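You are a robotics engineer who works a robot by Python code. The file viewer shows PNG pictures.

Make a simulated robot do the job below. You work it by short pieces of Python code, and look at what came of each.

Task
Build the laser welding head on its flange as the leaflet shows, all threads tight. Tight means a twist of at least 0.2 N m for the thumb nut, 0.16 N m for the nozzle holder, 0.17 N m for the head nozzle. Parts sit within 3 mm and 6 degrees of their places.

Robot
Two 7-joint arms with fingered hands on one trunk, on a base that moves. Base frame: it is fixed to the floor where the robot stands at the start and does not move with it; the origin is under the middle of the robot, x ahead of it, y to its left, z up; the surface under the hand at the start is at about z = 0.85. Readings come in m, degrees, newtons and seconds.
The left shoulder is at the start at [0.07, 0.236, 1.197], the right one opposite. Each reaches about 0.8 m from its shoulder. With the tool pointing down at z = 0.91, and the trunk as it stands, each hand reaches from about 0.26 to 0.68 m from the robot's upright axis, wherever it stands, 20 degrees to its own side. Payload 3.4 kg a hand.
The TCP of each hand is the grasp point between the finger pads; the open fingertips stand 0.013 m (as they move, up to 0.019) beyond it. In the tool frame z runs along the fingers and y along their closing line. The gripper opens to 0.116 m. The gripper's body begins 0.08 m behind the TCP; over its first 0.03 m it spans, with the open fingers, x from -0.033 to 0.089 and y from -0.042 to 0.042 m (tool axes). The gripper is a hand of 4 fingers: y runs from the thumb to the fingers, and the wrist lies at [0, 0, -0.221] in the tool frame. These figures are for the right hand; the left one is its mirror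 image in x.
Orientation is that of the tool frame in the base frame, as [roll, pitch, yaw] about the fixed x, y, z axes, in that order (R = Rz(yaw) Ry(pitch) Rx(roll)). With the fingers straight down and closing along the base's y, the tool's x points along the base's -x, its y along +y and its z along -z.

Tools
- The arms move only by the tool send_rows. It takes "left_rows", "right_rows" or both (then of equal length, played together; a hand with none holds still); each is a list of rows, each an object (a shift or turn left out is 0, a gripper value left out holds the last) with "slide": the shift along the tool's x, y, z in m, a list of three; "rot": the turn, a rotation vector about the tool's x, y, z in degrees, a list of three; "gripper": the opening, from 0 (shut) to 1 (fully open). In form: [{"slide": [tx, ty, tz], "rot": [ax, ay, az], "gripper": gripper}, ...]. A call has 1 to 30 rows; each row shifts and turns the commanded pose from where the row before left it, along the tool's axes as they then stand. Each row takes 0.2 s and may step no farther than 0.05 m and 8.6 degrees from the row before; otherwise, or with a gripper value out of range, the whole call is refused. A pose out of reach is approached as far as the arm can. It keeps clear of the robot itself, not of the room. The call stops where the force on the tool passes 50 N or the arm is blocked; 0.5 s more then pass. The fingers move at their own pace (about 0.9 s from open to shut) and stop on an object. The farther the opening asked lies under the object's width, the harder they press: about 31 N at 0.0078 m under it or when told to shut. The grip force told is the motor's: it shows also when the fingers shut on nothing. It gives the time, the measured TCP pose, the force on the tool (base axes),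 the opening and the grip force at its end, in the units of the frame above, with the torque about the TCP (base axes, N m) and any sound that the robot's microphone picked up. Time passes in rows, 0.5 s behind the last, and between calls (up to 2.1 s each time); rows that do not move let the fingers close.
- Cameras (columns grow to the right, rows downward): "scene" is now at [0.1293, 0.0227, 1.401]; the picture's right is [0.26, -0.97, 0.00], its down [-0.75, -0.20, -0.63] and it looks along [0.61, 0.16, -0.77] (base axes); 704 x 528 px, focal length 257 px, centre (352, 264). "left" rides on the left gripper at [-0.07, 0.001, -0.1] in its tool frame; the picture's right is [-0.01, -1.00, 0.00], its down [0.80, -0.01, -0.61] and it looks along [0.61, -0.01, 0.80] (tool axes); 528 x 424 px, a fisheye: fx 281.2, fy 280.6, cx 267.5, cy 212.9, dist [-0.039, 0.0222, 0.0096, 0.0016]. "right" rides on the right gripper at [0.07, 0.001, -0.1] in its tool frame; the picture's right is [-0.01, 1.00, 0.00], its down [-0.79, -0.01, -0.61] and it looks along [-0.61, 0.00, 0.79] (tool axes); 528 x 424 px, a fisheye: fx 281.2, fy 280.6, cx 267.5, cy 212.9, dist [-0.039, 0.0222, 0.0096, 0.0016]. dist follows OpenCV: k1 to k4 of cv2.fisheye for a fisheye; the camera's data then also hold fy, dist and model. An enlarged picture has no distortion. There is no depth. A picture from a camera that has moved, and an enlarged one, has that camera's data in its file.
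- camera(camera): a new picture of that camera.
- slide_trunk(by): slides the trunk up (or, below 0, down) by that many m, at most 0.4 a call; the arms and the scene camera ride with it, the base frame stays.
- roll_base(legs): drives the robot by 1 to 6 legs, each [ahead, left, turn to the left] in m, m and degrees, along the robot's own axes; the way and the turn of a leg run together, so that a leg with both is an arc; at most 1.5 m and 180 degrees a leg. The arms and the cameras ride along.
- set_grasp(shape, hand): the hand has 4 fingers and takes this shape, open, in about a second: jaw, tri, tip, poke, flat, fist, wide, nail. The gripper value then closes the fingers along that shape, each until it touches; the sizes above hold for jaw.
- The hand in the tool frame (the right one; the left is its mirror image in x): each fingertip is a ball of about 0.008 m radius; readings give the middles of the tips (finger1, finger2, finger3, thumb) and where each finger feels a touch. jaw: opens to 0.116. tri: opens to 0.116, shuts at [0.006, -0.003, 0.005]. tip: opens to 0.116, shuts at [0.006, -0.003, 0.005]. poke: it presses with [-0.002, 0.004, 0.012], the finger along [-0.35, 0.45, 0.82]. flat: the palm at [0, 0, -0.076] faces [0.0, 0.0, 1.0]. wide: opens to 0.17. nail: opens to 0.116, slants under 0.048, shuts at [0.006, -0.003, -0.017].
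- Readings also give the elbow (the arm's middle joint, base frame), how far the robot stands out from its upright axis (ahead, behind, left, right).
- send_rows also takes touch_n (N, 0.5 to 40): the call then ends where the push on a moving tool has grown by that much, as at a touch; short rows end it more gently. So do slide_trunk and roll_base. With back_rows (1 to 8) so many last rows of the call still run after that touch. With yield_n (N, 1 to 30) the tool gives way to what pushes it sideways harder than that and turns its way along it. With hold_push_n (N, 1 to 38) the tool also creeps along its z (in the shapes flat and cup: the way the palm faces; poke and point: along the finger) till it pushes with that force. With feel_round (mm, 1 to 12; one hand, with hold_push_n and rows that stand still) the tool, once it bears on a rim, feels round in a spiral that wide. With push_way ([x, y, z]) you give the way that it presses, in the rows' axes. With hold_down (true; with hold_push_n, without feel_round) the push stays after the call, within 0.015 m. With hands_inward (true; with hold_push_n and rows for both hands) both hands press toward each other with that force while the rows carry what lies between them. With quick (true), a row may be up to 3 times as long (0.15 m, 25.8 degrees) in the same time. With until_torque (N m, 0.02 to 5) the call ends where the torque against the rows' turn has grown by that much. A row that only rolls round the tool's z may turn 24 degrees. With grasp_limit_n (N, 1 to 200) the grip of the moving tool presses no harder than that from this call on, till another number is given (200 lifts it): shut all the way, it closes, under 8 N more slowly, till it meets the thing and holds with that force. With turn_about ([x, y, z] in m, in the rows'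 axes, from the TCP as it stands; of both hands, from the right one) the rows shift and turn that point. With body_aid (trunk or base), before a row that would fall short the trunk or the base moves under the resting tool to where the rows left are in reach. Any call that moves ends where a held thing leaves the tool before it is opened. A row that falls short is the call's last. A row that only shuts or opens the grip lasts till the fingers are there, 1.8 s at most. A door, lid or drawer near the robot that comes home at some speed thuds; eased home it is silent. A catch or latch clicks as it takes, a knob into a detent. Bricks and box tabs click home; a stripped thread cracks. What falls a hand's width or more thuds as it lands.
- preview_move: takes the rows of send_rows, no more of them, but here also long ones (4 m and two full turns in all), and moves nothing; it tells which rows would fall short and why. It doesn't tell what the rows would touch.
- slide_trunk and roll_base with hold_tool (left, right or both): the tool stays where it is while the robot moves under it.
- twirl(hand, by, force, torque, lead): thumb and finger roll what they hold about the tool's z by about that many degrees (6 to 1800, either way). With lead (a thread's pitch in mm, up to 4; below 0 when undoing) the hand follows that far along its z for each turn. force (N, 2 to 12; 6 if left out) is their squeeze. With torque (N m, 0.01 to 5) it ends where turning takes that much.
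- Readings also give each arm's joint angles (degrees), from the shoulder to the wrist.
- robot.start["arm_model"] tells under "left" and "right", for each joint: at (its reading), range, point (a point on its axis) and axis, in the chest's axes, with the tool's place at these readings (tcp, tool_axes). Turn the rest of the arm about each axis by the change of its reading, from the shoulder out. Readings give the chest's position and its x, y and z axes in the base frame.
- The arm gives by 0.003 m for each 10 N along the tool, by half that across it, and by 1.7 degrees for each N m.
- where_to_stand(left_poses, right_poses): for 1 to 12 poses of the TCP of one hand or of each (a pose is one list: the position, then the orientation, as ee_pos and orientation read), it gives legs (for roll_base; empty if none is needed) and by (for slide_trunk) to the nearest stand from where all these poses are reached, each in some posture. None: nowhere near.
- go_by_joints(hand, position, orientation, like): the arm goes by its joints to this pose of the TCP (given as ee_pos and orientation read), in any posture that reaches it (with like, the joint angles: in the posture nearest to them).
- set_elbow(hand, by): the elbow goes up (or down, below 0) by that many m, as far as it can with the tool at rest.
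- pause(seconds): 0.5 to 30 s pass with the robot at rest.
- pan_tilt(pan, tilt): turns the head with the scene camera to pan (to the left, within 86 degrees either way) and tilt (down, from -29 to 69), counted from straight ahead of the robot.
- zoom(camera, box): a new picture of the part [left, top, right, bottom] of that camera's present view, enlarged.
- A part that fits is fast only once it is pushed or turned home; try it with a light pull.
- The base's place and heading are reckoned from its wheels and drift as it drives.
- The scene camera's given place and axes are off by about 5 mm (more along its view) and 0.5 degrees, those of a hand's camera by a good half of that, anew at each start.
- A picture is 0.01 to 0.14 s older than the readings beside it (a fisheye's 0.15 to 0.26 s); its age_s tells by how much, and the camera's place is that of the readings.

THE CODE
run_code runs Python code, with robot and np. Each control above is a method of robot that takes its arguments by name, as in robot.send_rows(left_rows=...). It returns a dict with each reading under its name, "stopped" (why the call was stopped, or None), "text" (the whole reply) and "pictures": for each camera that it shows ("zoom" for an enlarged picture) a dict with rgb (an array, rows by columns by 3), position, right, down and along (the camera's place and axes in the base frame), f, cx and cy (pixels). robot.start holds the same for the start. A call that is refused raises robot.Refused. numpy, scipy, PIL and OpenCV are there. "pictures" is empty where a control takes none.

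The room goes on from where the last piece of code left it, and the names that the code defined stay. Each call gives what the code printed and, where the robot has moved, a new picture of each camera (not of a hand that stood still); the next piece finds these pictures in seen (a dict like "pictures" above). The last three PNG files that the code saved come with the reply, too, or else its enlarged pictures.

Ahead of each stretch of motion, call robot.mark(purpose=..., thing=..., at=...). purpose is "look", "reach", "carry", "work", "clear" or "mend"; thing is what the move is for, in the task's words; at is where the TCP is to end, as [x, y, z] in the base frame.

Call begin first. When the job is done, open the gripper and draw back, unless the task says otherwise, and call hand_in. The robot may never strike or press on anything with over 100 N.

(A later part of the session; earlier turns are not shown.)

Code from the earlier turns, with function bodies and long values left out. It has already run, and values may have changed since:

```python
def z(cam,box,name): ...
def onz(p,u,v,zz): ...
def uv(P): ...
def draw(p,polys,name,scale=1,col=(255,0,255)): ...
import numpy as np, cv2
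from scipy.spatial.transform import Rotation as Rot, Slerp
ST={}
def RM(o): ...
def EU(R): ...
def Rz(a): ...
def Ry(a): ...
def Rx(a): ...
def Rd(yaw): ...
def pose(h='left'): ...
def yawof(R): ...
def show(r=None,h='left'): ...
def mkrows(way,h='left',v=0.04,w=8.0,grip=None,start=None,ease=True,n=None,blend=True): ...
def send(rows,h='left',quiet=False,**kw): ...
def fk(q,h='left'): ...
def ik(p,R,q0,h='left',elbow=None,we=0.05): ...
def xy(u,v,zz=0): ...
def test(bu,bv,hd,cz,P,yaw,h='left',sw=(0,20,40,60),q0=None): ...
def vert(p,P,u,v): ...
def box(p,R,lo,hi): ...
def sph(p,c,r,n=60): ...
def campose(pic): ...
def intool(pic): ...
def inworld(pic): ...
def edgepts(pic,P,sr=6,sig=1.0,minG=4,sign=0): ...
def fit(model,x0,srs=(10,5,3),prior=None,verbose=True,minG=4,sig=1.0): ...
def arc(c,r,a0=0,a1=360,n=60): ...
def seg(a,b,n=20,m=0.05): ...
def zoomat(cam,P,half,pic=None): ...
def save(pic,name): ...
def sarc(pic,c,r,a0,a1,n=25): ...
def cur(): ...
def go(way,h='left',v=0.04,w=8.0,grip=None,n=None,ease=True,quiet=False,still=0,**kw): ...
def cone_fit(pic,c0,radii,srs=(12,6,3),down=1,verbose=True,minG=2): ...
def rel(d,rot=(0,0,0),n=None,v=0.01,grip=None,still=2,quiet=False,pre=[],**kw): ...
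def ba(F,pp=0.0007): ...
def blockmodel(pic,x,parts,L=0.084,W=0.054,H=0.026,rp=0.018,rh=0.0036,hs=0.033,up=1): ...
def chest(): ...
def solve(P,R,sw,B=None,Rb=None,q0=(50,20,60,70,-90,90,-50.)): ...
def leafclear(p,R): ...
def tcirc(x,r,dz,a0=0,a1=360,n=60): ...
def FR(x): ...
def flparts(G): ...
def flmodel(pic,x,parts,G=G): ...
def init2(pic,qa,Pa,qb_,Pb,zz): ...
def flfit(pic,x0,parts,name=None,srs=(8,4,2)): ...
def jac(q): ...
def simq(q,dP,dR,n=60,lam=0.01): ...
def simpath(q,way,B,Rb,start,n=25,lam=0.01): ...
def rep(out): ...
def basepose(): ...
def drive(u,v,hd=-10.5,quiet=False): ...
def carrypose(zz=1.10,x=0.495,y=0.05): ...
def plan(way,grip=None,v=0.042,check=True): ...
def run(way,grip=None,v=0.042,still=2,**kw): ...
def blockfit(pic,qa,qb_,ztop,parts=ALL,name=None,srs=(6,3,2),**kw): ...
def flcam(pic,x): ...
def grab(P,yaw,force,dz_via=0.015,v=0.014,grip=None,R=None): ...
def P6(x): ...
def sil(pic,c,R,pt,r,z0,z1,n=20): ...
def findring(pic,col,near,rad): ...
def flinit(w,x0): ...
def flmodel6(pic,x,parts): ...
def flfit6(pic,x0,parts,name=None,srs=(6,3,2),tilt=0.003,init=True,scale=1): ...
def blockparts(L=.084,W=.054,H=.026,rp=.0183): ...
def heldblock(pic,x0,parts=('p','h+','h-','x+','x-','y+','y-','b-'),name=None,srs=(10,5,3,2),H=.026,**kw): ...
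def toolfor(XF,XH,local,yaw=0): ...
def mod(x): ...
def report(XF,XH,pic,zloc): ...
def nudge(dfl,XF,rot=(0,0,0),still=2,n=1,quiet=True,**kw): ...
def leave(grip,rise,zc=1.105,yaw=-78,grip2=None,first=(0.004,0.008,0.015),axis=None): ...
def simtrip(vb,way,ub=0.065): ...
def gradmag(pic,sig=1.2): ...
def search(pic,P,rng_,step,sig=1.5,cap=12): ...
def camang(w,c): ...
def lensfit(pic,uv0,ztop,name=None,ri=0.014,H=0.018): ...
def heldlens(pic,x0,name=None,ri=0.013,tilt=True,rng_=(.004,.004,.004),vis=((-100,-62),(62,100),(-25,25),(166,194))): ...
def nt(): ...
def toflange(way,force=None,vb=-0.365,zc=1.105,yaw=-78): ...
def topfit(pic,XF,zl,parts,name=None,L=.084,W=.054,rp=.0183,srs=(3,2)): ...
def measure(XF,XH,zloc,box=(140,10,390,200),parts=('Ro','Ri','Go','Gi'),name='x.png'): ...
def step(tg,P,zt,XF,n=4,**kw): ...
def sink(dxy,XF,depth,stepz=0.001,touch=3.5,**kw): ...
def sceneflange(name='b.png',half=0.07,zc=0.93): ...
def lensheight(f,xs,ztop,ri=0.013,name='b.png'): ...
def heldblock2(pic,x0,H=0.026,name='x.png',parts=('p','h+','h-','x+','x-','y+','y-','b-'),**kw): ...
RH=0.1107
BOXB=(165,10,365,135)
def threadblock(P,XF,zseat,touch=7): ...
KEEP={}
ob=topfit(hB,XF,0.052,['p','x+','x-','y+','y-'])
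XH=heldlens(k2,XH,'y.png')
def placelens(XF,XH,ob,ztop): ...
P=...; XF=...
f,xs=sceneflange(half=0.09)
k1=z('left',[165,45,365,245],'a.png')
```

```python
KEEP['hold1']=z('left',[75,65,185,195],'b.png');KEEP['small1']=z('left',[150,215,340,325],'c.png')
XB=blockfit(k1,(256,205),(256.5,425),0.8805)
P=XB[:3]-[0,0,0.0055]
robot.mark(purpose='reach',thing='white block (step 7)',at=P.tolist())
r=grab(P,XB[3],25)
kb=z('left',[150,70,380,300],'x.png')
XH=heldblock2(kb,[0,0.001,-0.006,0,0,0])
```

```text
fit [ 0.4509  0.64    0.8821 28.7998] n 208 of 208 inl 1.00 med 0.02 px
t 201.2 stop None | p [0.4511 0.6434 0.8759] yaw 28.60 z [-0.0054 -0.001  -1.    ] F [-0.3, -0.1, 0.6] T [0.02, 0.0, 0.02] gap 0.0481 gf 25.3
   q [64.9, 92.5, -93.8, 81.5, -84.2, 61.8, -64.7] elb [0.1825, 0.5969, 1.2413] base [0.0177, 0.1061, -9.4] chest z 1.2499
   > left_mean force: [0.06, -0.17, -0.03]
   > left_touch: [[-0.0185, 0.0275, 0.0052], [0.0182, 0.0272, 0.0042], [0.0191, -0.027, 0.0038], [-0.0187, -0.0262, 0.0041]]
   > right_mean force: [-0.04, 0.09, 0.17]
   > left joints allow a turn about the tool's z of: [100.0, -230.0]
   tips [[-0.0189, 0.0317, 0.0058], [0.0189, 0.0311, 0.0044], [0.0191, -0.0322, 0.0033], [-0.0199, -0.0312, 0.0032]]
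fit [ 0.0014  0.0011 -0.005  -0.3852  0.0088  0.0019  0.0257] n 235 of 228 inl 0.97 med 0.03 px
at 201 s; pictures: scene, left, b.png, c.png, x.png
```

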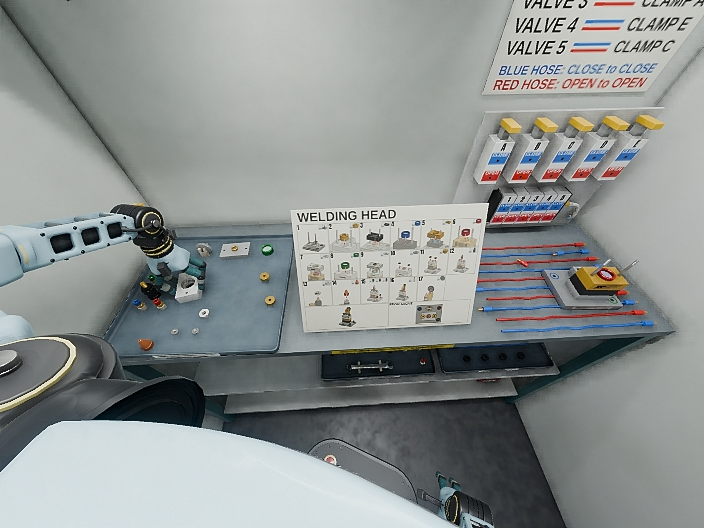

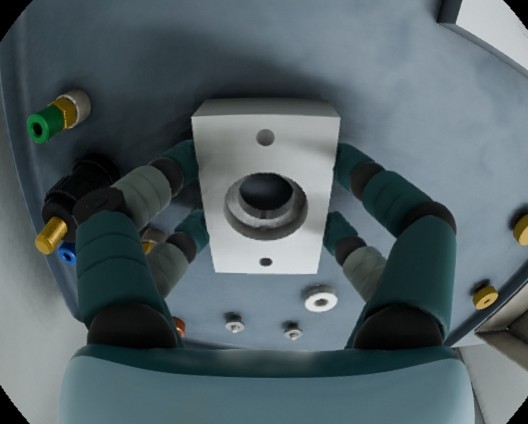

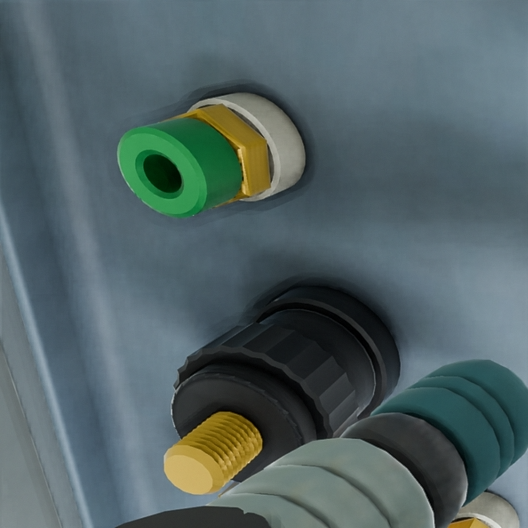

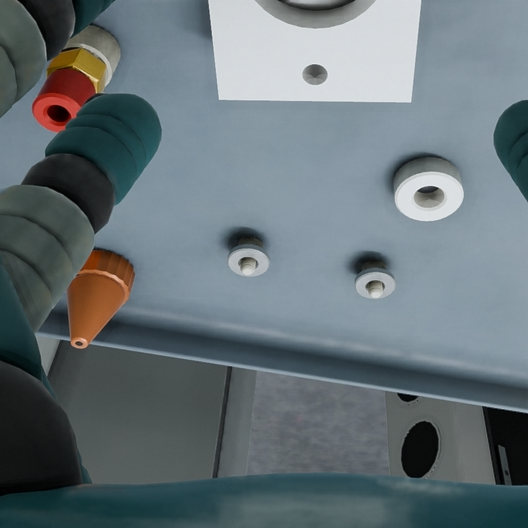

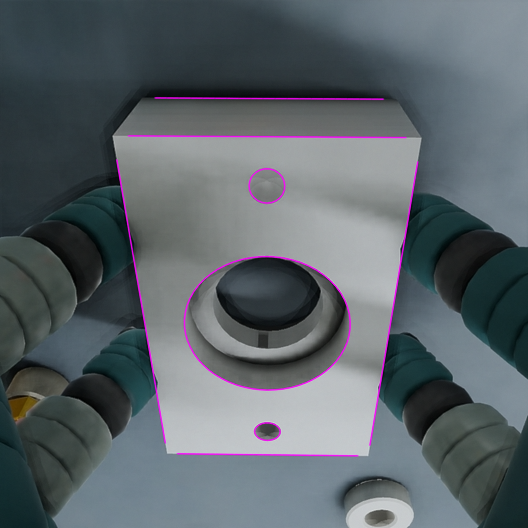

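```python
robot.mark(purpose='carry',thing='white block (step 7)',at=[0.665,-0.411,1.03])
p,R=cur()
r=toflange([(p+[0,0,0.06],R),(xy(0.57,0.42,1.01),Rd(15)),(xy(0.52,0.25,1.085),Rd(-15))])
hB=z('left',[170,0,330,110],'x.png')
XF=flfit6(hB,XF,['Ro','Ri','Go','Gi'],'x.png')
kb=z('left',[150,70,380,300],'y.png')
XH=heldblock2(kb,XH,name='y.png');print(np.degrees(XH[4:6]))
```

```text
q end [ 93.  20. -80.  84. -89. 102. -94.] q2max 102 q1min 65 q4max 124 q5min -89 q6max 103 q7 -94..-55 elbow vmax 0.548 err 0.0000 leaf 0.041
   19 every row is in reach
t 205.7 stop None | p [0.5101 0.0743 1.1081] yaw -77.80 z [-0.0004  0.0017 -1.    ] F [-0.9, -0.1, -2.7] T [-0.01, -0.02, 0.02] gap 0.0483 gf 24.4
   q [92.1, 20.0, -78.5, 84.9, -89.3, 102.3, -93.5] elb [0.4013, 0.3533, 1.265] base [0.0177, 0.1061, -9.4] chest z 1.2511
   > left_touch: [[-0.0182, 0.0275, 0.005], [0.0191, 0.0271, 0.0041], [0.0193, -0.0279, 0.0042], [-0.0189, -0.026, 0.0049]]
   > left joints allow a turn about the tool's z of: [70.0, -260.0]
   cam-pose [0.5104 0.0727 1.1086] yaw -77.89 z [ 0.0004  0.0012 -1.    ]
base [ 0.0556 -0.3631] -10.8 stop None t 208.9 []
t 208.9 stop None | p [ 0.6384 -0.3794  1.108 ] yaw -79.00 z [-0.0003  0.0017 -1.    ] F [-0.4, -0.9, -2.6] T [0.0, 0.04, 0.03] gap 0.0483 gf 24.7
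   q [92.0, 20.0, -78.5, 84.7, -89.3, 102.2, -93.5] elb [0.5376, -0.0969, 1.2644] base [0.1477, -0.3363, -10.8] chest z 1.2501
   > left_touch: [[-0.0188, 0.0279, 0.0044], [0.019, 0.0265, 0.0039], [0.0189, -0.0267, 0.0037], [-0.0199, -0.0258, 0.0042]]
fit [  0.6632  -0.4108   0.8884 101.263    0.      -0.    ] n 166 of 160 inl 1.00 med 0.01 px
fit [ 0.0012  0.0013 -0.0048 -0.3955  0.0116 -0.0022  0.026 ] n 235 of 228 inl 0.97 med 0.05 px
[ 0.6671 -0.1234]
at 209 s; pictures: scene, right, left, x.png, y.png
```

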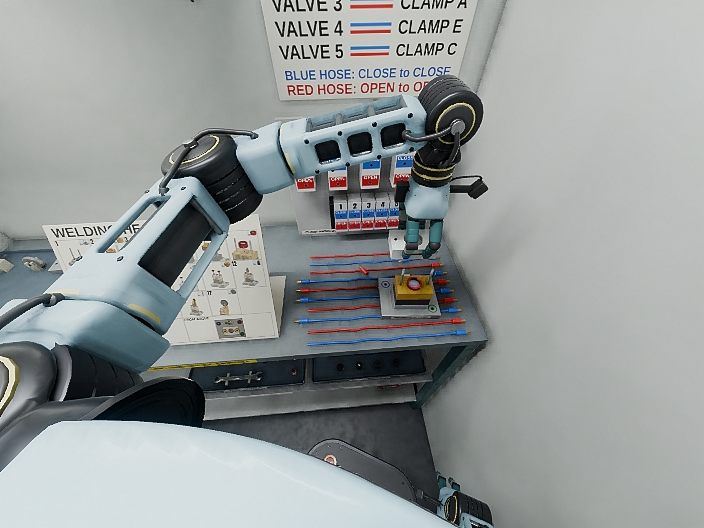

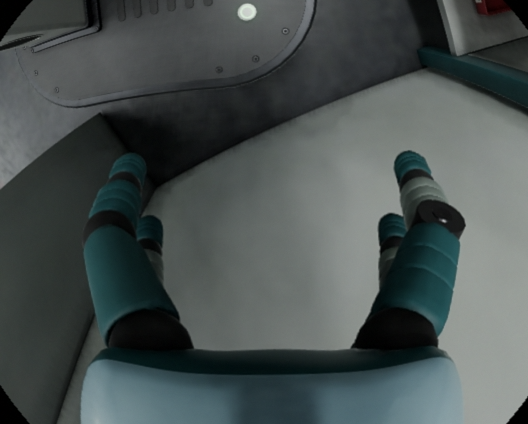

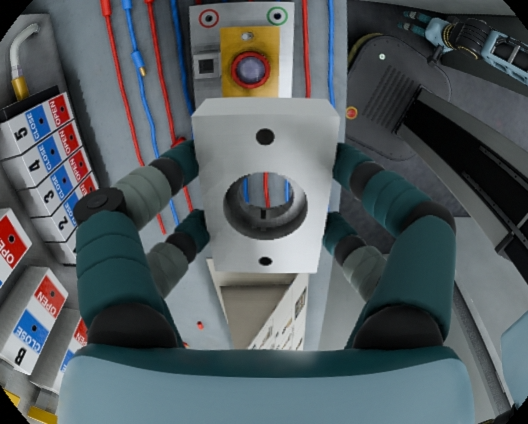

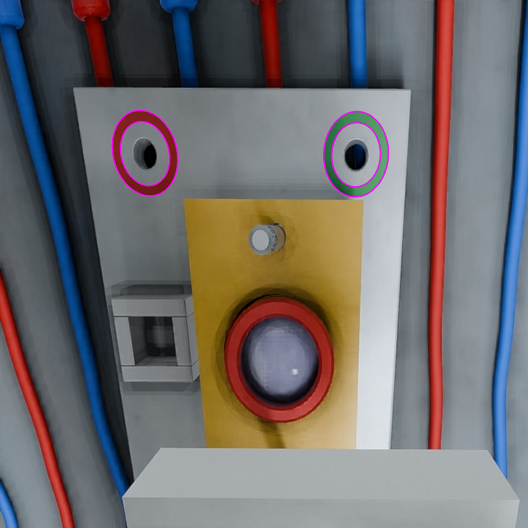

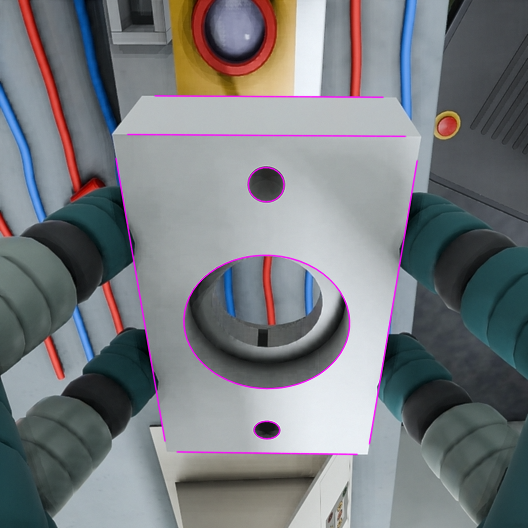

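```python
def placeblock(XF,XH,H,zseat):
    r=go([toolfor(XF,XH,[0,0,RH+0.06+H]),toolfor(XF,XH,[0,0,RH+0.012+H])],v=0.012,still=2,quiet=True)
    XF,P,e,h=measure(XF,XH,H,BOXB)
    r=step([0.2*P[0],0.2*P[1]],P,RH+0.003,XF,n=5,rot=[0,0,-e[2]] if abs(e[2])>0.25 else [0,0,0])
    XF,P,e,h=measure(XF,XH,H,BOXB)
    if np.linalg.norm(P[:2])>0.0013: print('too far off');return XF,P
    r=threadblock(P*[.7,.7,1],XF,zseat)
    XF,P,e,h=measure(XF,XH,H,(140,10,390,160))
    return XF,P
XF,P=placeblock(XF,XH,0.026,0.052)
```

```text
fit [  0.6627  -0.4087   0.8902 101.2111  -0.      -0.    ] n 166 of 160 inl 1.00 med 0.02 px
  part in flange frame (mm) [ -0.05   1.79 120.65] rot [0.04 0.07 0.14]
fit [  0.6627  -0.4088   0.8911 101.2952  -0.       0.    ] n 166 of 160 inl 1.00 med 0.01 px
  part in flange frame (mm) [  1.19  -0.85 115.57] rot [-0.    0.03  0.14]
too far off
at 214 s; pictures: scene, left, x.png
```

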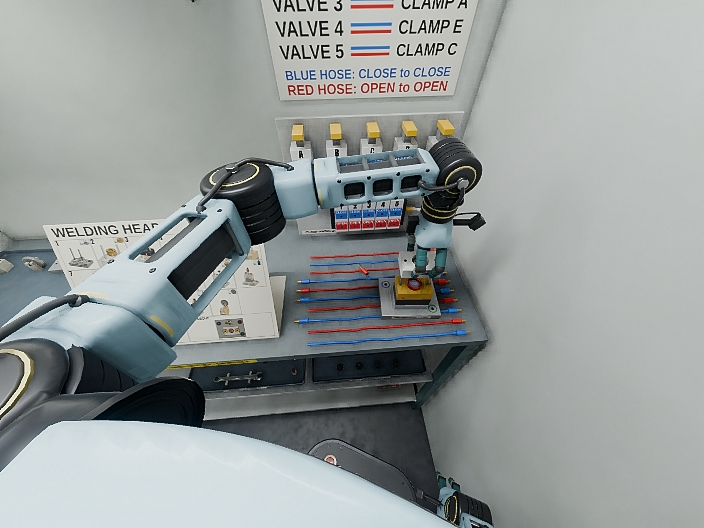

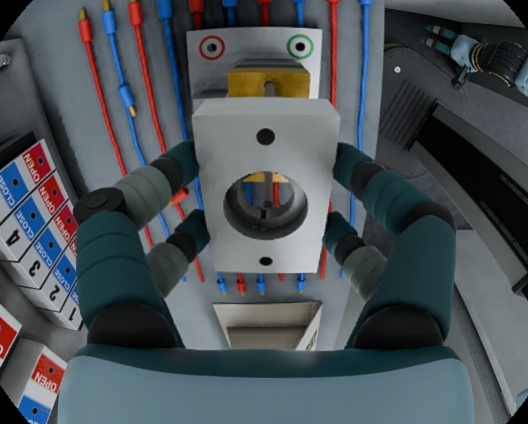

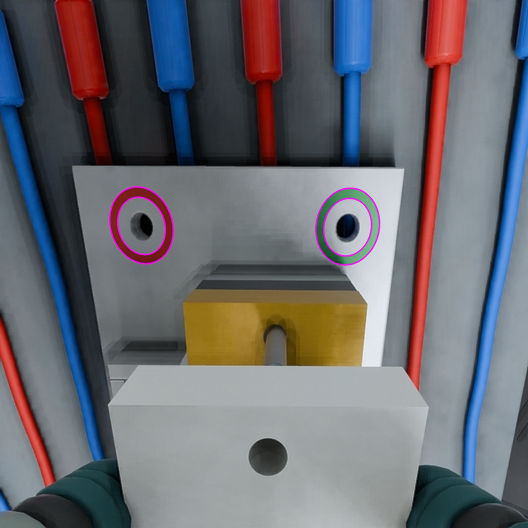

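```python
r=threadblock(P*[.7,.7,1],XF,0.052)
XF,P,e,h=measure(XF,XH,0.026,(140,10,390,160))
```

```text
t 218.3 stop stopped in row 21 (left hand): the force on the tool changed by as much as was asked; the commanded pose now lies on the row's line, as far along as the tool got | p [ 0.6615 -0.4099  0.9634] yaw -78.90 z [ 0.011   0.0075 -0.9999] F [1.6, -0.9, 0.5] T [0.0, 0.06, -0.02] gap 0.0483 gf 25.1
   q [80.4, 12.8, -88.0, 73.1, -99.6, 87.3, -98.0] elb [0.5313, -0.1349, 1.2065] base [0.1477, -0.3363, -10.8] chest z 1.2502
   > left_touch: [[-0.0189, 0.0277, 0.0033], [0.0194, 0.0268, 0.0044], [0.0191, -0.0272, 0.0042], [-0.0198, -0.0253, 0.004]]
   > left joints allow a turn about the tool's z of: [70.0, -290.0]
   > stopped in row 21 (left hand): the force on the tool changed by as much as was asked; the commanded pose now lies on the row's line, as far along as the tool got
fit [  0.6619  -0.4097   0.8895 101.2059  -0.      -0.    ] n 166 of 160 inl 1.00 med 0.01 px
  part in flange frame (mm) [ 0.23  0.31 52.45] rot [ 0.16 -0.    0.12]
at 218 s; pictures: scene, left, x.png
```

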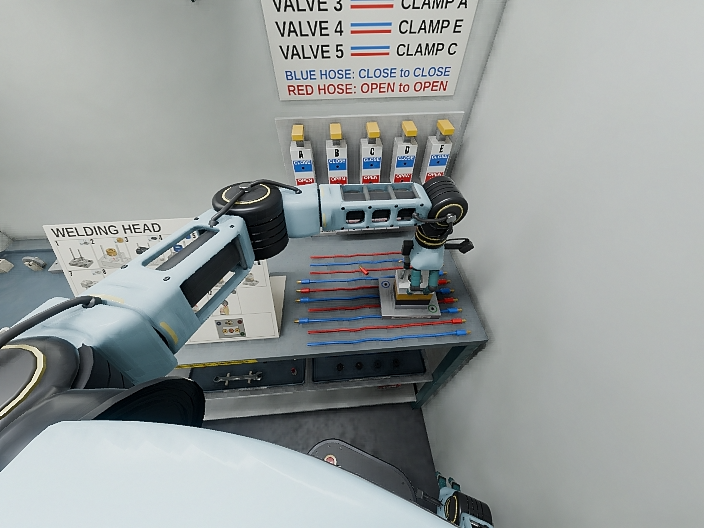

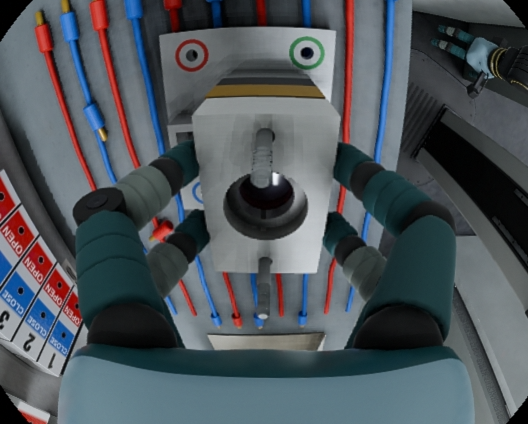

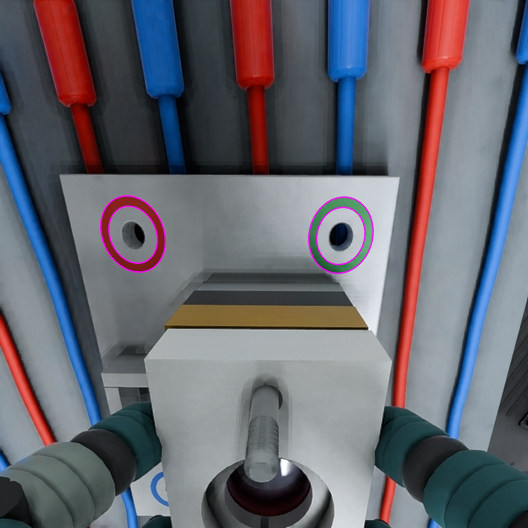

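```python
robot.mark(purpose='clear',thing='white block (step 7)',at=[0.638,-0.379,1.11])
r=leave(0.53,0.07,grip2=0.27,zc=1.11)
f=zoomat('scene',[XF[0]+0.003,XF[1]+0.004,0.94],0.09);save(f,'b.png')
w=inworld(KEEP['top1'])
PG=onz(w,301,455,0.872);print('green',PG,uv(PG))
ca,cb=onz(w,49,380,0.868),onz(w,31,494,0.868)
print(vert(w,onz(w,44,380,.854),49,380))
for zt in (0.868,0.870,0.872):
    a,b=onz(w,56,444,zt),onz(w,183,443,zt);print(zt,a,b,np.linalg.norm(a-b),np.degrees(np.arctan2(*(b-a)[1::-1])))
save(KEEP['top2'],'a.png')
```

```text
t 221.9 stop None | p [ 0.6388 -0.3785  1.1095] yaw -78.00 z [-0.0034 -0.0007 -1.    ] F [0.0, 0.0, 0.3] T [-0.02, 0.0, 0.01] gap 0.0298 gf 0.0
   q [92.5, 20.1, -78.9, 84.9, -88.8, 102.2, -92.4] elb [0.5347, -0.0986, 1.2677] base [0.1477, -0.3363, -10.8] chest z 1.2503
   > left joints allow a turn about the tool's z of: [80.0, -260.0]
green [0.6349 0.4948 0.872 ] [0.7413 0.3136 0.872 ]
(array([0.6211, 0.6359, 0.8628]), np.float64(0.0002282375076373617))
0.868 [0.5977 0.6192 0.868 ] [0.6197 0.5556 0.868 ] 0.06736937712415138 -70.93323305836971
0.87 [0.5978 0.62   0.87  ] [0.6196 0.5572 0.87  ] 0.06650677354400159 -70.9332330583697
0.872 [0.598  0.6208 0.872 ] [0.6194 0.5588 0.872 ] 0.06564416996385189 -70.9332330583697
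at 222 s; pictures: scene, left, b.png, a.png
```

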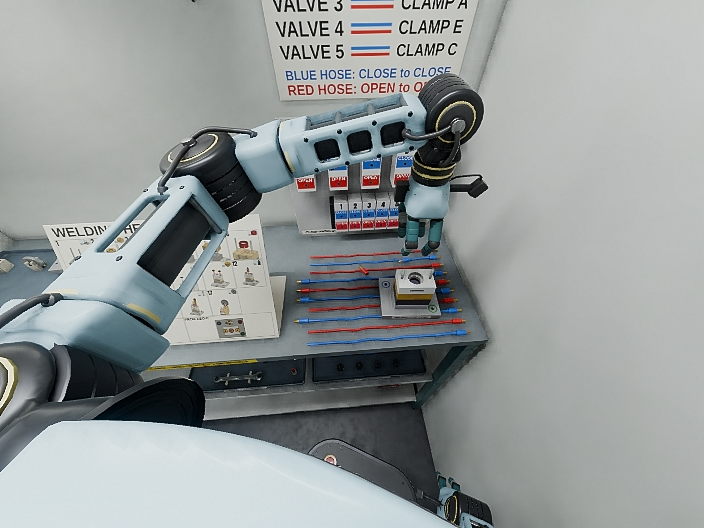

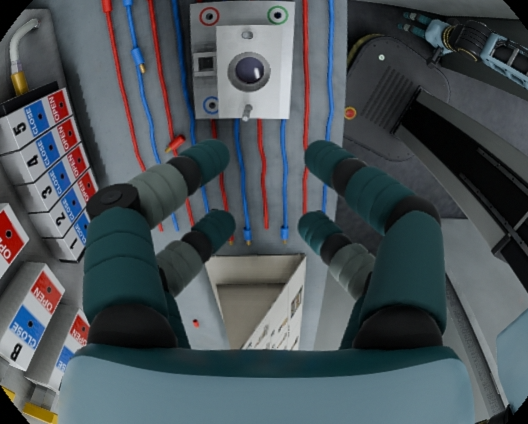

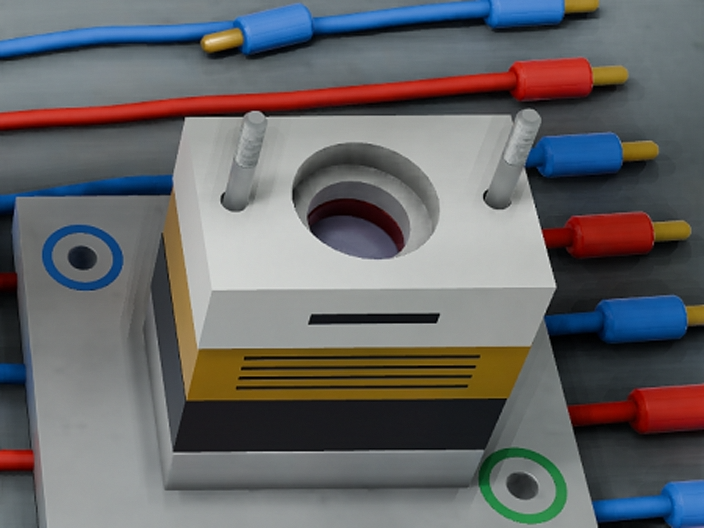

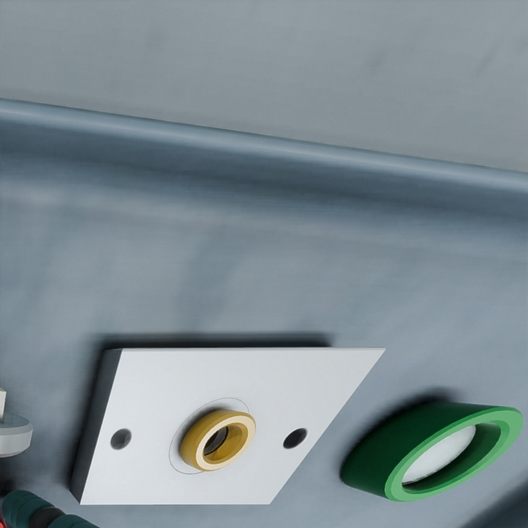

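```python
robot.mark(purpose='reach',thing='green lens (step 8)',at=[0.631,0.492,0.925])
r=drive(0.07,0.07)
r=run([(xy(0.54,0.20,1.11),Rd(-45)),(xy(0.60,0.31,1.075),Rd(-25)),([0.631,0.493,0.975],Rd(-25)),([0.631,0.493,0.925],Rd(-25))],grip=0.27)
k1=z('left',[185,50,345,210],'a.png')
```

```text
base [0.0732 0.0673] -10.6 stop None t 225.3 []
  q end [  76.   67.  -89.   66.  -90.   76. -106.] q2max 95 q1min 76 q4max 125 q5min -91 q6max 103 q7 -106..-78 elbow vmax 0.493 err 0.0000 leaf 0.026
   18 every row is in reach
t 230.2 stop None | p [0.6319 0.4944 0.9264] yaw -25.30 z [-0. -0. -1.] F [1.0, 1.0, -0.3] T [0.01, 0.06, -0.02] gap 0.0303 gf 0.1
   q [71.0, 66.6, -82.1, 65.9, -93.1, 78.2, -105.7] elb [0.3311, 0.5134, 1.2117] base [0.0533, 0.084, -10.6] chest z 1.2521
   > left_mean force: [0.35, -0.02, -0.63]
   > right_mean force: [-0.28, 0.33, -0.07]
   > left joints allow a turn about the tool's z of: [60.0, -270.0]
   cam-pose [0.6311 0.493  0.9264] yaw -25.36 z [ 0.0011 -0.0006 -1.    ]
at 230 s; pictures: scene, right, left, a.png
```

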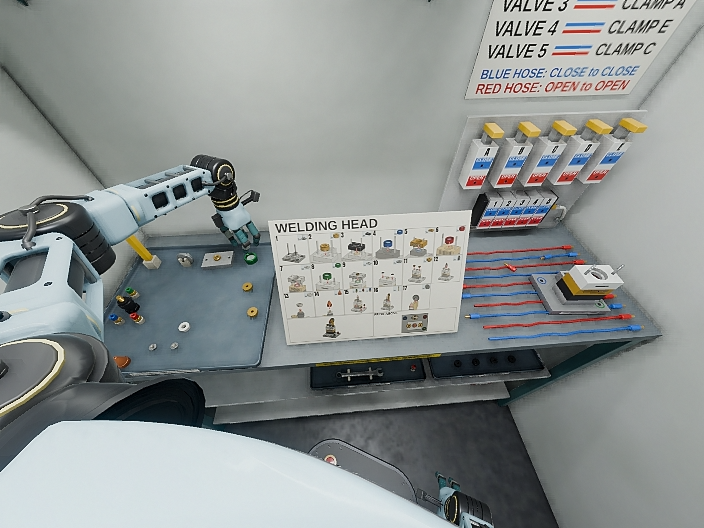

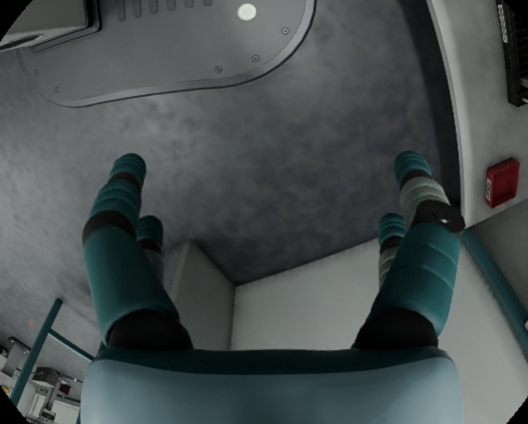

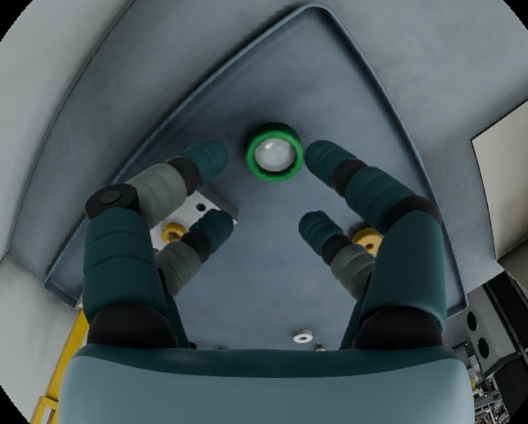

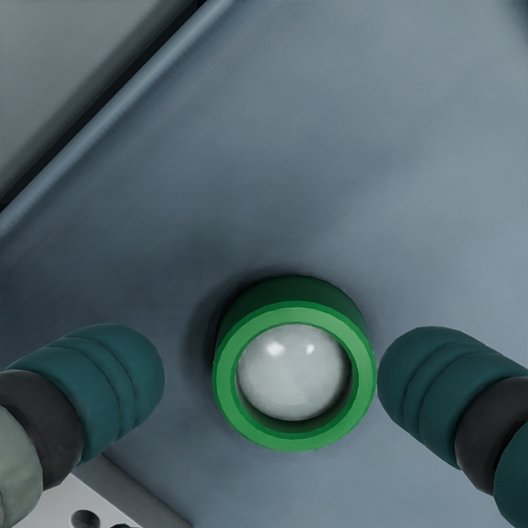

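```python
XL=lensfit(k1,(294,378),0.872,ri=0.013)
Rg=Rd(-25)
robot.mark(purpose='reach',thing='green lens (step 8)',at=XL[:3].tolist())
r=go([(XL[:3]+[0,0,0.025],Rg),(XL[:3]+[0,0,0.001],Rg)],v=0.012,still=2)
k2=z('left',[200,130,330,260],'x.png')
XH=heldlens(k2,[0,0,0.001],'y.png',tilt=False)
if np.linalg.norm(XH[:2])<0.004 and -0.003<XH[2]<0.006:
    r=send([{'slide':[0.7*XH[0],0.7*(XH[1]-0.0013),0.8*(XH[2]+0.0005)]},{},{'gripper':0.0},{},{}],grasp_limit_n=10)
    k2=z('left',[200,130,330,260],'x.png')
    XH=heldlens(k2,[0,0,0.0],'x.png',tilt=False);print(nt())
```

```text
fit [0.6243 0.4917 0.873  0.0127 0.0181] n 210 of 210 inl 0.83 med 0.24 px
t 232.2 stop None | p [0.6252 0.4904 0.8738] yaw -24.80 z [-0.0016  0.0007 -1.    ] F [0.5, 0.0, -0.1] T [0.02, 0.01, 0.02] gap 0.0303 gf 0.0
   q [65.2, 64.2, -83.2, 63.1, -92.6, 71.3, -105.6] elb [0.335, 0.5083, 1.1946] base [0.0533, 0.084, -10.6] chest z 1.2521
   > left_mean force: [-0.09, 0.09, 0.23]
   > right_mean force: [0.24, 0.1, -0.14]
   > left joints allow a turn about the tool's z of: [60.0, -270.0]
   cam-pose [0.6249 0.4905 0.873 ] yaw -24.77 z [-0.0001 -0.0025 -1.    ]
fit [ 0.0012  0.0014  0.0006 -0.      0.    ] n 154 of 150 inl 0.99 med 0.24 px
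t 234.1 stop None | p [0.6239 0.4914 0.8722] yaw -24.80 z [-0.0023 -0.0009 -1.    ] F [-1.0, -0.2, 0.5] T [0.02, 0.04, 0.0] gap 0.0113 gf 10.6
   q [65.1, 64.3, -83.2, 63.1, -92.5, 71.1, -105.7] elb [0.3344, 0.5082, 1.196] base [0.0533, 0.084, -10.6] chest z 1.2521
   > left_mean force: [-0.28, 0.05, -0.14]
   > left_touch: [[-0.0137, 0.0102, 0.0062], [0.0154, 0.0111, 0.0042], [0.0149, -0.011, 0.0042], [-0.0164, -0.0057, 0.0064]]
   > right_mean force: [-0.06, -0.05, -0.18]
   > left joints allow a turn about the tool's z of: [60.0, -270.0]
fit [ 0.0006  0.0014 -0.0013 -0.     -0.    ] n 140 of 150 inl 0.96 med 0.26 px
4
at 234 s; pictures: scene, left, y.png, x.png
```

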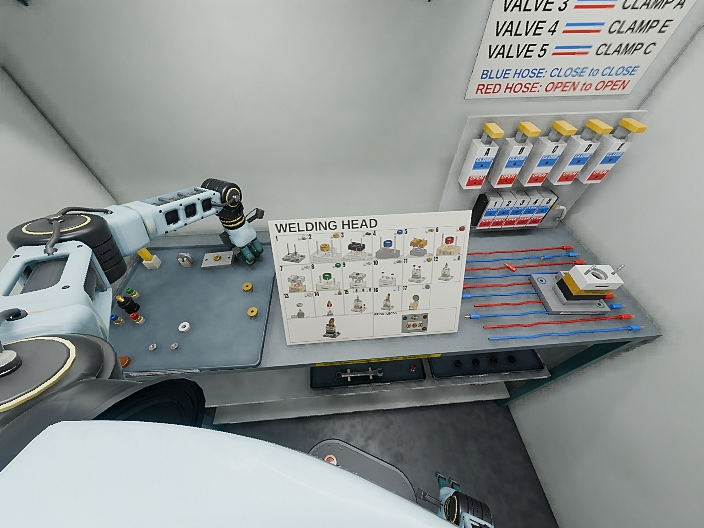

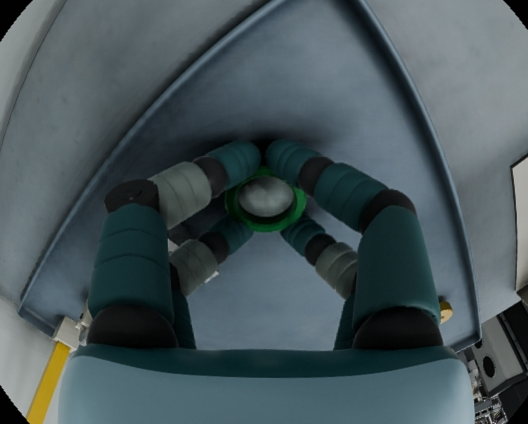

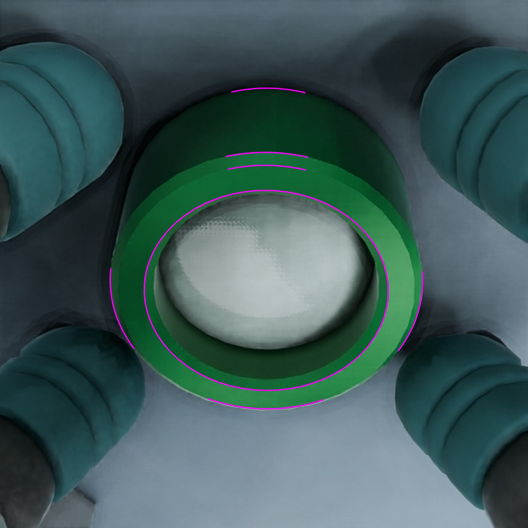

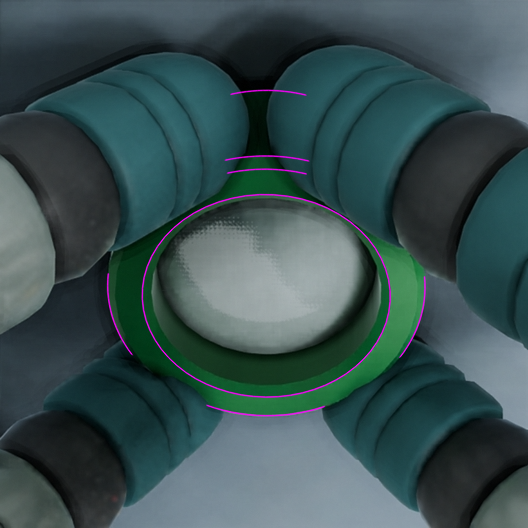

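```python
robot.mark(purpose='carry',thing='green lens (step 8)',at=[0.662,-0.41,0.982])
p,R=cur()
r=toflange([(p+[0,0,0.08],R),(xy(0.60,0.315,1.07),Rd(-25)),(xy(0.53,0.20,1.11),Rd(-45))],zc=1.11)
hB=z('left',[170,0,330,140],'x.png')
XF=flfit6(hB,XF,['Ro','Ri','Go','Gi'],'x.png')
ob=topfit(hB,XF,0.078,['p','x+','x-','y+','y-'])
k2=z('left',[200,130,330,260],'y.png')
XH=heldlens(k2,XH,'y.png');print(np.degrees(XH[4:]),ST['left_fingertips'])
```

```text
q end [ 94.  21. -81.  84. -87. 101. -94.] q2max 95 q1min 65 q4max 127 q5min -93 q6max 104 q7 -106..-77 elbow vmax 0.495 err 0.0000 leaf 0.031
   19 every row is in reach
t 239.4 stop None | p [0.5464 0.0427 1.1088] yaw -77.80 z [ 0.0061  0.0049 -1.    ] F [-0.4, -0.5, -0.8] T [0.02, 0.0, 0.02] gap 0.0111 gf 10.6
   q [93.7, 20.8, -80.5, 84.3, -88.0, 101.1, -93.3] elb [0.4355, 0.3212, 1.2746] base [0.0533, 0.084, -10.6] chest z 1.2516
   > left_touch: [[-0.0154, 0.0086, 0.0031], [0.0145, 0.0083, 0.0036], [0.0137, -0.0108, 0.0032], [-0.0168, -0.006, 0.0037]]
   > left joints allow a turn about the tool's z of: [70.0, -260.0]
   cam-pose [0.5451 0.044  1.1099] yaw -77.81 z [ 0.0034  0.004  -1.    ]
base [ 0.0561 -0.359 ] -10.7 stop None t 243.0 []
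t 243.0 stop None | p [ 0.6434 -0.3781  1.1091] yaw -78.20 z [ 0.0061  0.0048 -1.    ] F [-0.6, 0.8, -0.9] T [-0.03, -0.04, -0.04] gap 0.0106 gf 10.5
   q [93.6, 20.8, -80.6, 84.4, -88.0, 101.1, -93.2] elb [0.5361, -0.0988, 1.2721] base [0.1471, -0.3323, -10.7] chest z 1.2527
   > left_touch: [[-0.0149, 0.0093, 0.0033], [0.0148, 0.009, 0.0026], [0.014, -0.0115, 0.0037], [-0.016, -0.0072, 0.0037]]
fit [  0.6608  -0.4121   0.8885 101.3704   0.       0.    ] n 166 of 160 inl 1.00 med 0.01 px
fit [-0.      0.0004  0.0788  0.0029] n 158 of 160 inl 0.95 med 0.08 px
fit [-0.0003  0.001  -0.0017  0.0031  0.023 ] n 137 of 150 inl 0.92 med 0.24 px
[0.1761 1.3162] [[-0.0191, 0.0101, 0.0028], [0.0194, 0.0119, 0.0023], [0.0192, -0.0137, 0.0032], [-0.0183, -0.0072, 0.0027]]
at 243 s; pictures: scene, right, left, x.png, y.png
```

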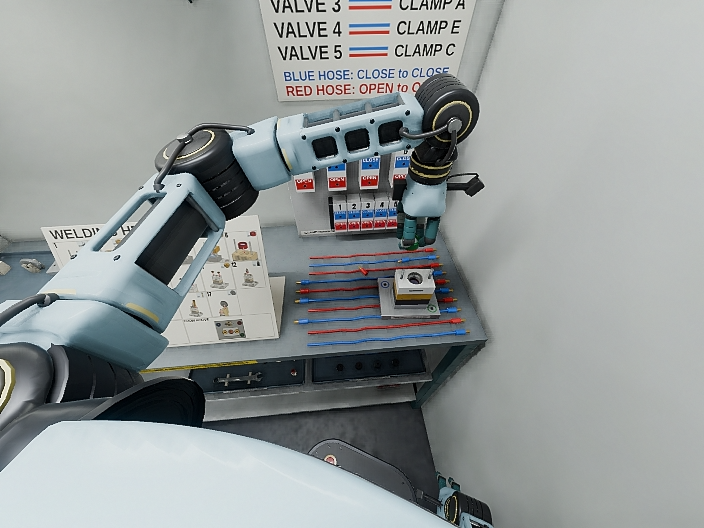

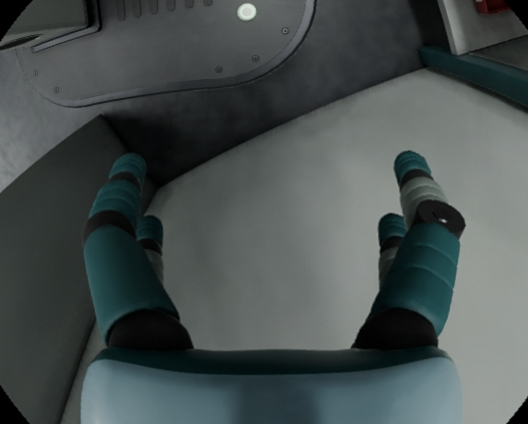

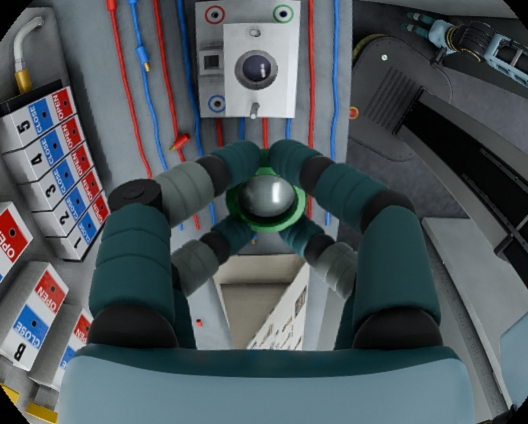

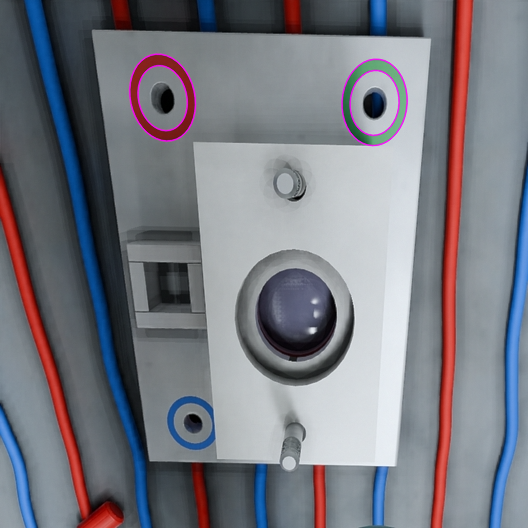

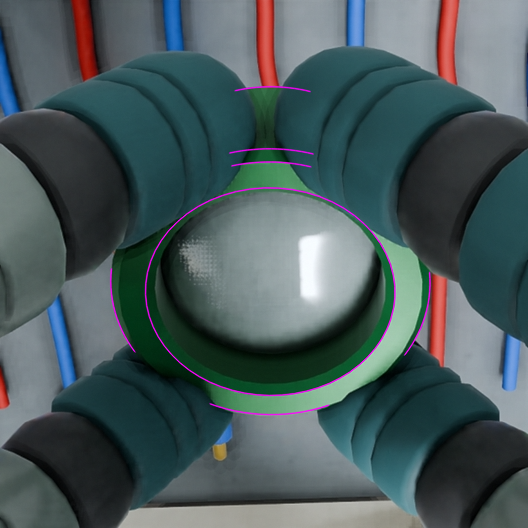

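```python
def placelens(XF,XH,ob,ztop):
    XHn=XH.copy();XHn[4:6]*=0.7
    r=go([toolfor(XF,XHn,[ob[0],ob[1],0.175]),toolfor(XF,XHn,[ob[0],ob[1],ztop+0.018+0.011])],v=0.014,still=2,quiet=True)
    XF,P,e,h=measure(XF,XH,0.018)
    r=step(ob[:2]+0.25*(P[:2]-ob[:2]),P,ztop+0.003,XF)
    XF,P,e,h=measure(XF,XH,0.018)
    if np.linalg.norm(P[:2]-ob[:2])>0.002: print('too far off');return XF,P
    r=sink(0.7*(ob[:2]-P[:2]),XF,P[2]-ztop+0.007)
    XF,P,e,h=measure(XF,XH,0.018)
    return XF,P
XF,P=placelens(XF,XH,ob,0.0785)
```

```text
fit [  0.6616  -0.4128   0.8895 101.2842  -0.       0.    ] n 166 of 160 inl 1.00 med 0.01 px
  part in flange frame (mm) [ 0.77  0.83 88.39] rot [ 0.01 -0.32  0.09]
fit [  0.6617  -0.4112   0.8899 101.3049  -0.      -0.    ] n 166 of 160 inl 1.00 med 0.02 px
  part in flange frame (mm) [ 0.01 -0.01 82.58] rot [-0.05 -0.33  0.09]
t 251.3 stop stopped in row 12 (left hand): the force on the tool changed by as much as was asked; the commanded pose now lies on the row's line, as far along as the tool got | p [ 0.6612 -0.4123  0.9813] yaw -78.60 z [ 0.0062 -0.013  -0.9999] F [0.3, 0.8, -1.1] T [0.05, -0.02, -0.03] gap 0.0106 gf 10.6
   q [82.6, 14.2, -88.3, 74.8, -97.2, 87.1, -97.0] elb [0.5314, -0.1289, 1.2171] base [0.147, -0.3323, -10.7] chest z 1.2527
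   > left_touch: [[-0.0148, 0.0092, 0.0026], [0.0147, 0.0088, 0.0028], [0.0144, -0.0105, 0.0032], [-0.0169, -0.0056, 0.0042]]
   > left joints allow a turn about the tool's z of: [70.0, -270.0]
   > stopped in row 12 (left hand): the force on the tool changed by as much as was asked; the commanded pose now lies on the row's line, as far along as the tool got
fit [  0.6615  -0.4125   0.8902 101.2127  -0.       0.    ] n 166 of 160 inl 1.00 med 0.02 px
  part in flange frame (mm) [-0.53  0.67 73.96] rot [-0.11 -0.42  0.07]
at 251 s; pictures: scene, left, x.png
```

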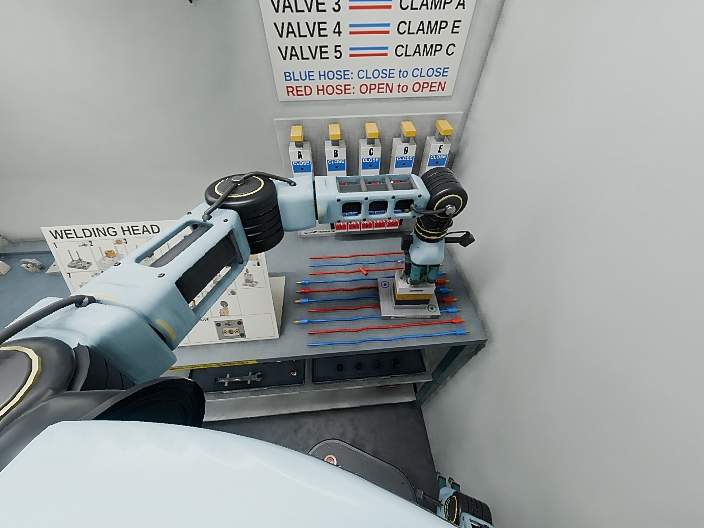

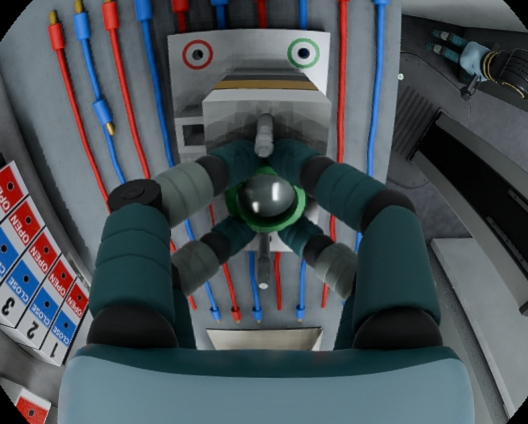

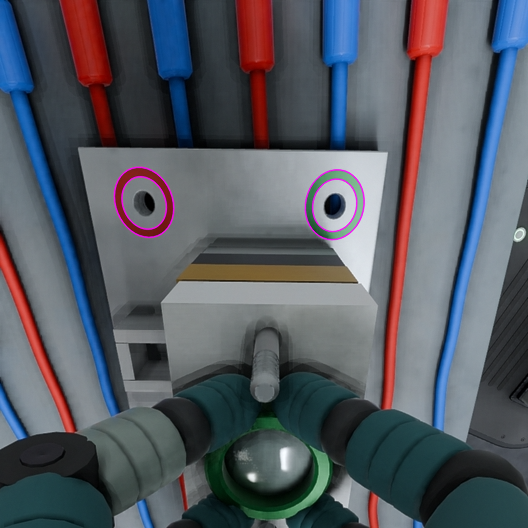

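```python
robot.mark(purpose='clear',thing='green lens (step 8)',at=[0.643,-0.378,1.11])
r=leave(0.25,0.06,grip2=0.57,zc=1.11)
f,xs=sceneflange(half=0.095,zc=0.935);lensheight(f,xs,0.087)
```

```text
t 254.7 stop None | p [ 0.6389 -0.3718  1.1115] yaw -78.20 z [ 0.0011 -0.0051 -1.    ] F [-0.5, 0.7, 0.3] T [0.01, 0.01, 0.02] gap 0.065 gf 0.1
   q [93.5, 22.6, -80.2, 86.9, -87.5, 100.9, -92.5] elb [0.5347, -0.0913, 1.2725] base [0.147, -0.3323, -10.7] chest z 1.2527
   > left joints allow a turn about the tool's z of: [80.0, -260.0]
fit [  0.6641  -0.4071   0.8912 102.1965   0.0001   0.0001] n 166 of 160 inl 1.00 med 0.01 px
  top over boss (mm) 91.2, expected 87.0
at 255 s; pictures: scene, left, b.png
```

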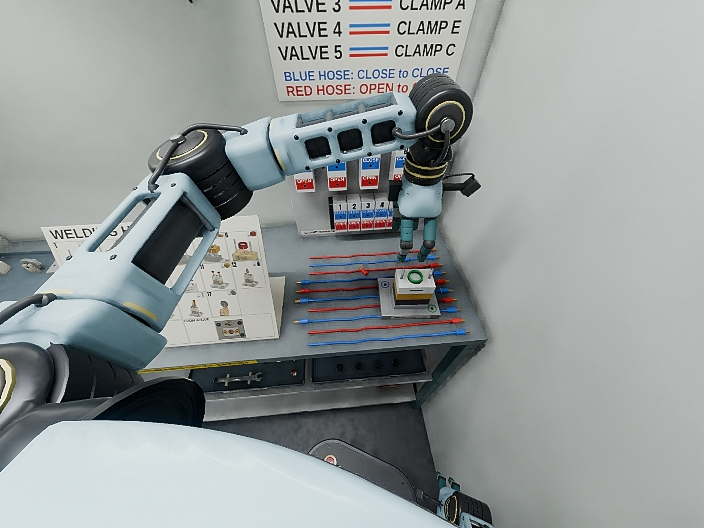

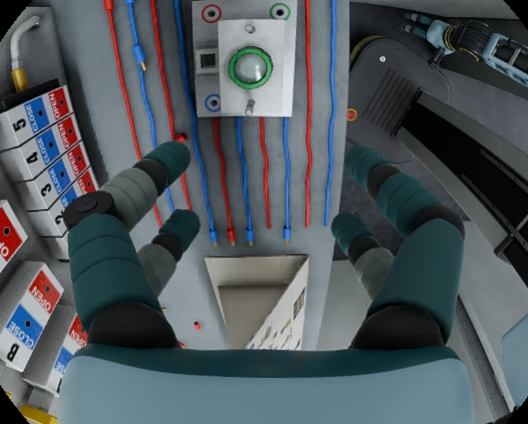

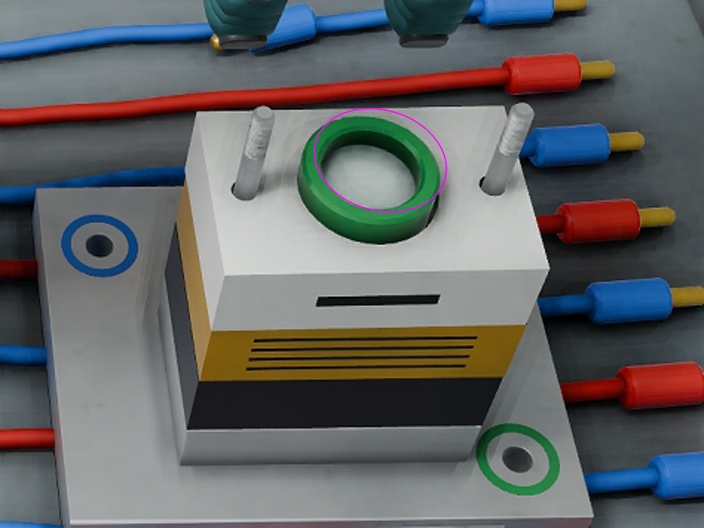

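```python
hB=z('left',[180,0,320,130],'x.png')
XF=flfit6(hB,XF,['Ro','Ri','Go','Gi'])
def flc(pic,X):
    w=inworld(pic) if pic['rgb'].shape[1]==528 else pic
    c,R=P6(X);q=dict(w);q['position']=R.T@(w['position']-c)
    for k in('right','down','along'):q[k]=R.T@w[k]
    return q
a,b=flc(f,xs),flc(hB,XF)
print(topfit(f,xs,0.078,['x+','x-','y+'],srs=(5,3,2)),topfit(hB,XF,0.078,['x+','x-','y+','y-']))
def mod(x):
    Rt=Rot.from_rotvec([x[3],x[4],0]).as_matrix()
    return [(v_,arc([0,0,dz],rr)@Rt.T+x[:3]) for v_ in (a,b) for rr,dz in ((.017,0),(.014,0))]
x0=np.array([0,0,0.087,0,0.]);d=search(b,np.concatenate([m[1] for m in mod(x0)[2:]]),(.002,.002,.004),(.0002,.0002,.0005),sig=1);x0[:3]+=d;print(x0)
d=search(a,np.concatenate([m[1] for m in mod(x0)[:2]]),(0,0,.003),(.0002,.0002,.0002),sig=1);print(d)
x=fit(mod,x0,srs=(2,2),minG=1)
draw(a,[m[1] for m in mod(x)[:2]],'a.png',1);draw(b,[m[1] for m in mod(x)[2:]],'b.png',1)
```

```text
fit [  0.6607  -0.4093   0.8923 101.3584   0.       0.    ] n 159 of 160 inl 0.97 med 0.02 px
fit [0.0008 0.0006 0.0791 0.3224] n 70 of 70 inl 0.93 med 0.01 px
fit [-0.0005 -0.0001  0.0791  0.3633] n 96 of 100 inl 1.00 med 0.11 px
[0.0008 0.0006 0.0791 0.3224] [-0.0005 -0.0001  0.0791  0.3633]
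[ 0.0004 -0.0006  0.086   0.      0.    ]
[0.     0.     0.0008]
fit [ 0.0004 -0.0006  0.0861 -0.0217 -0.0272] n 240 of 240 inl 0.79 med 0.23 px
at 255 s; pictures: x.png, a.png, b.png
```

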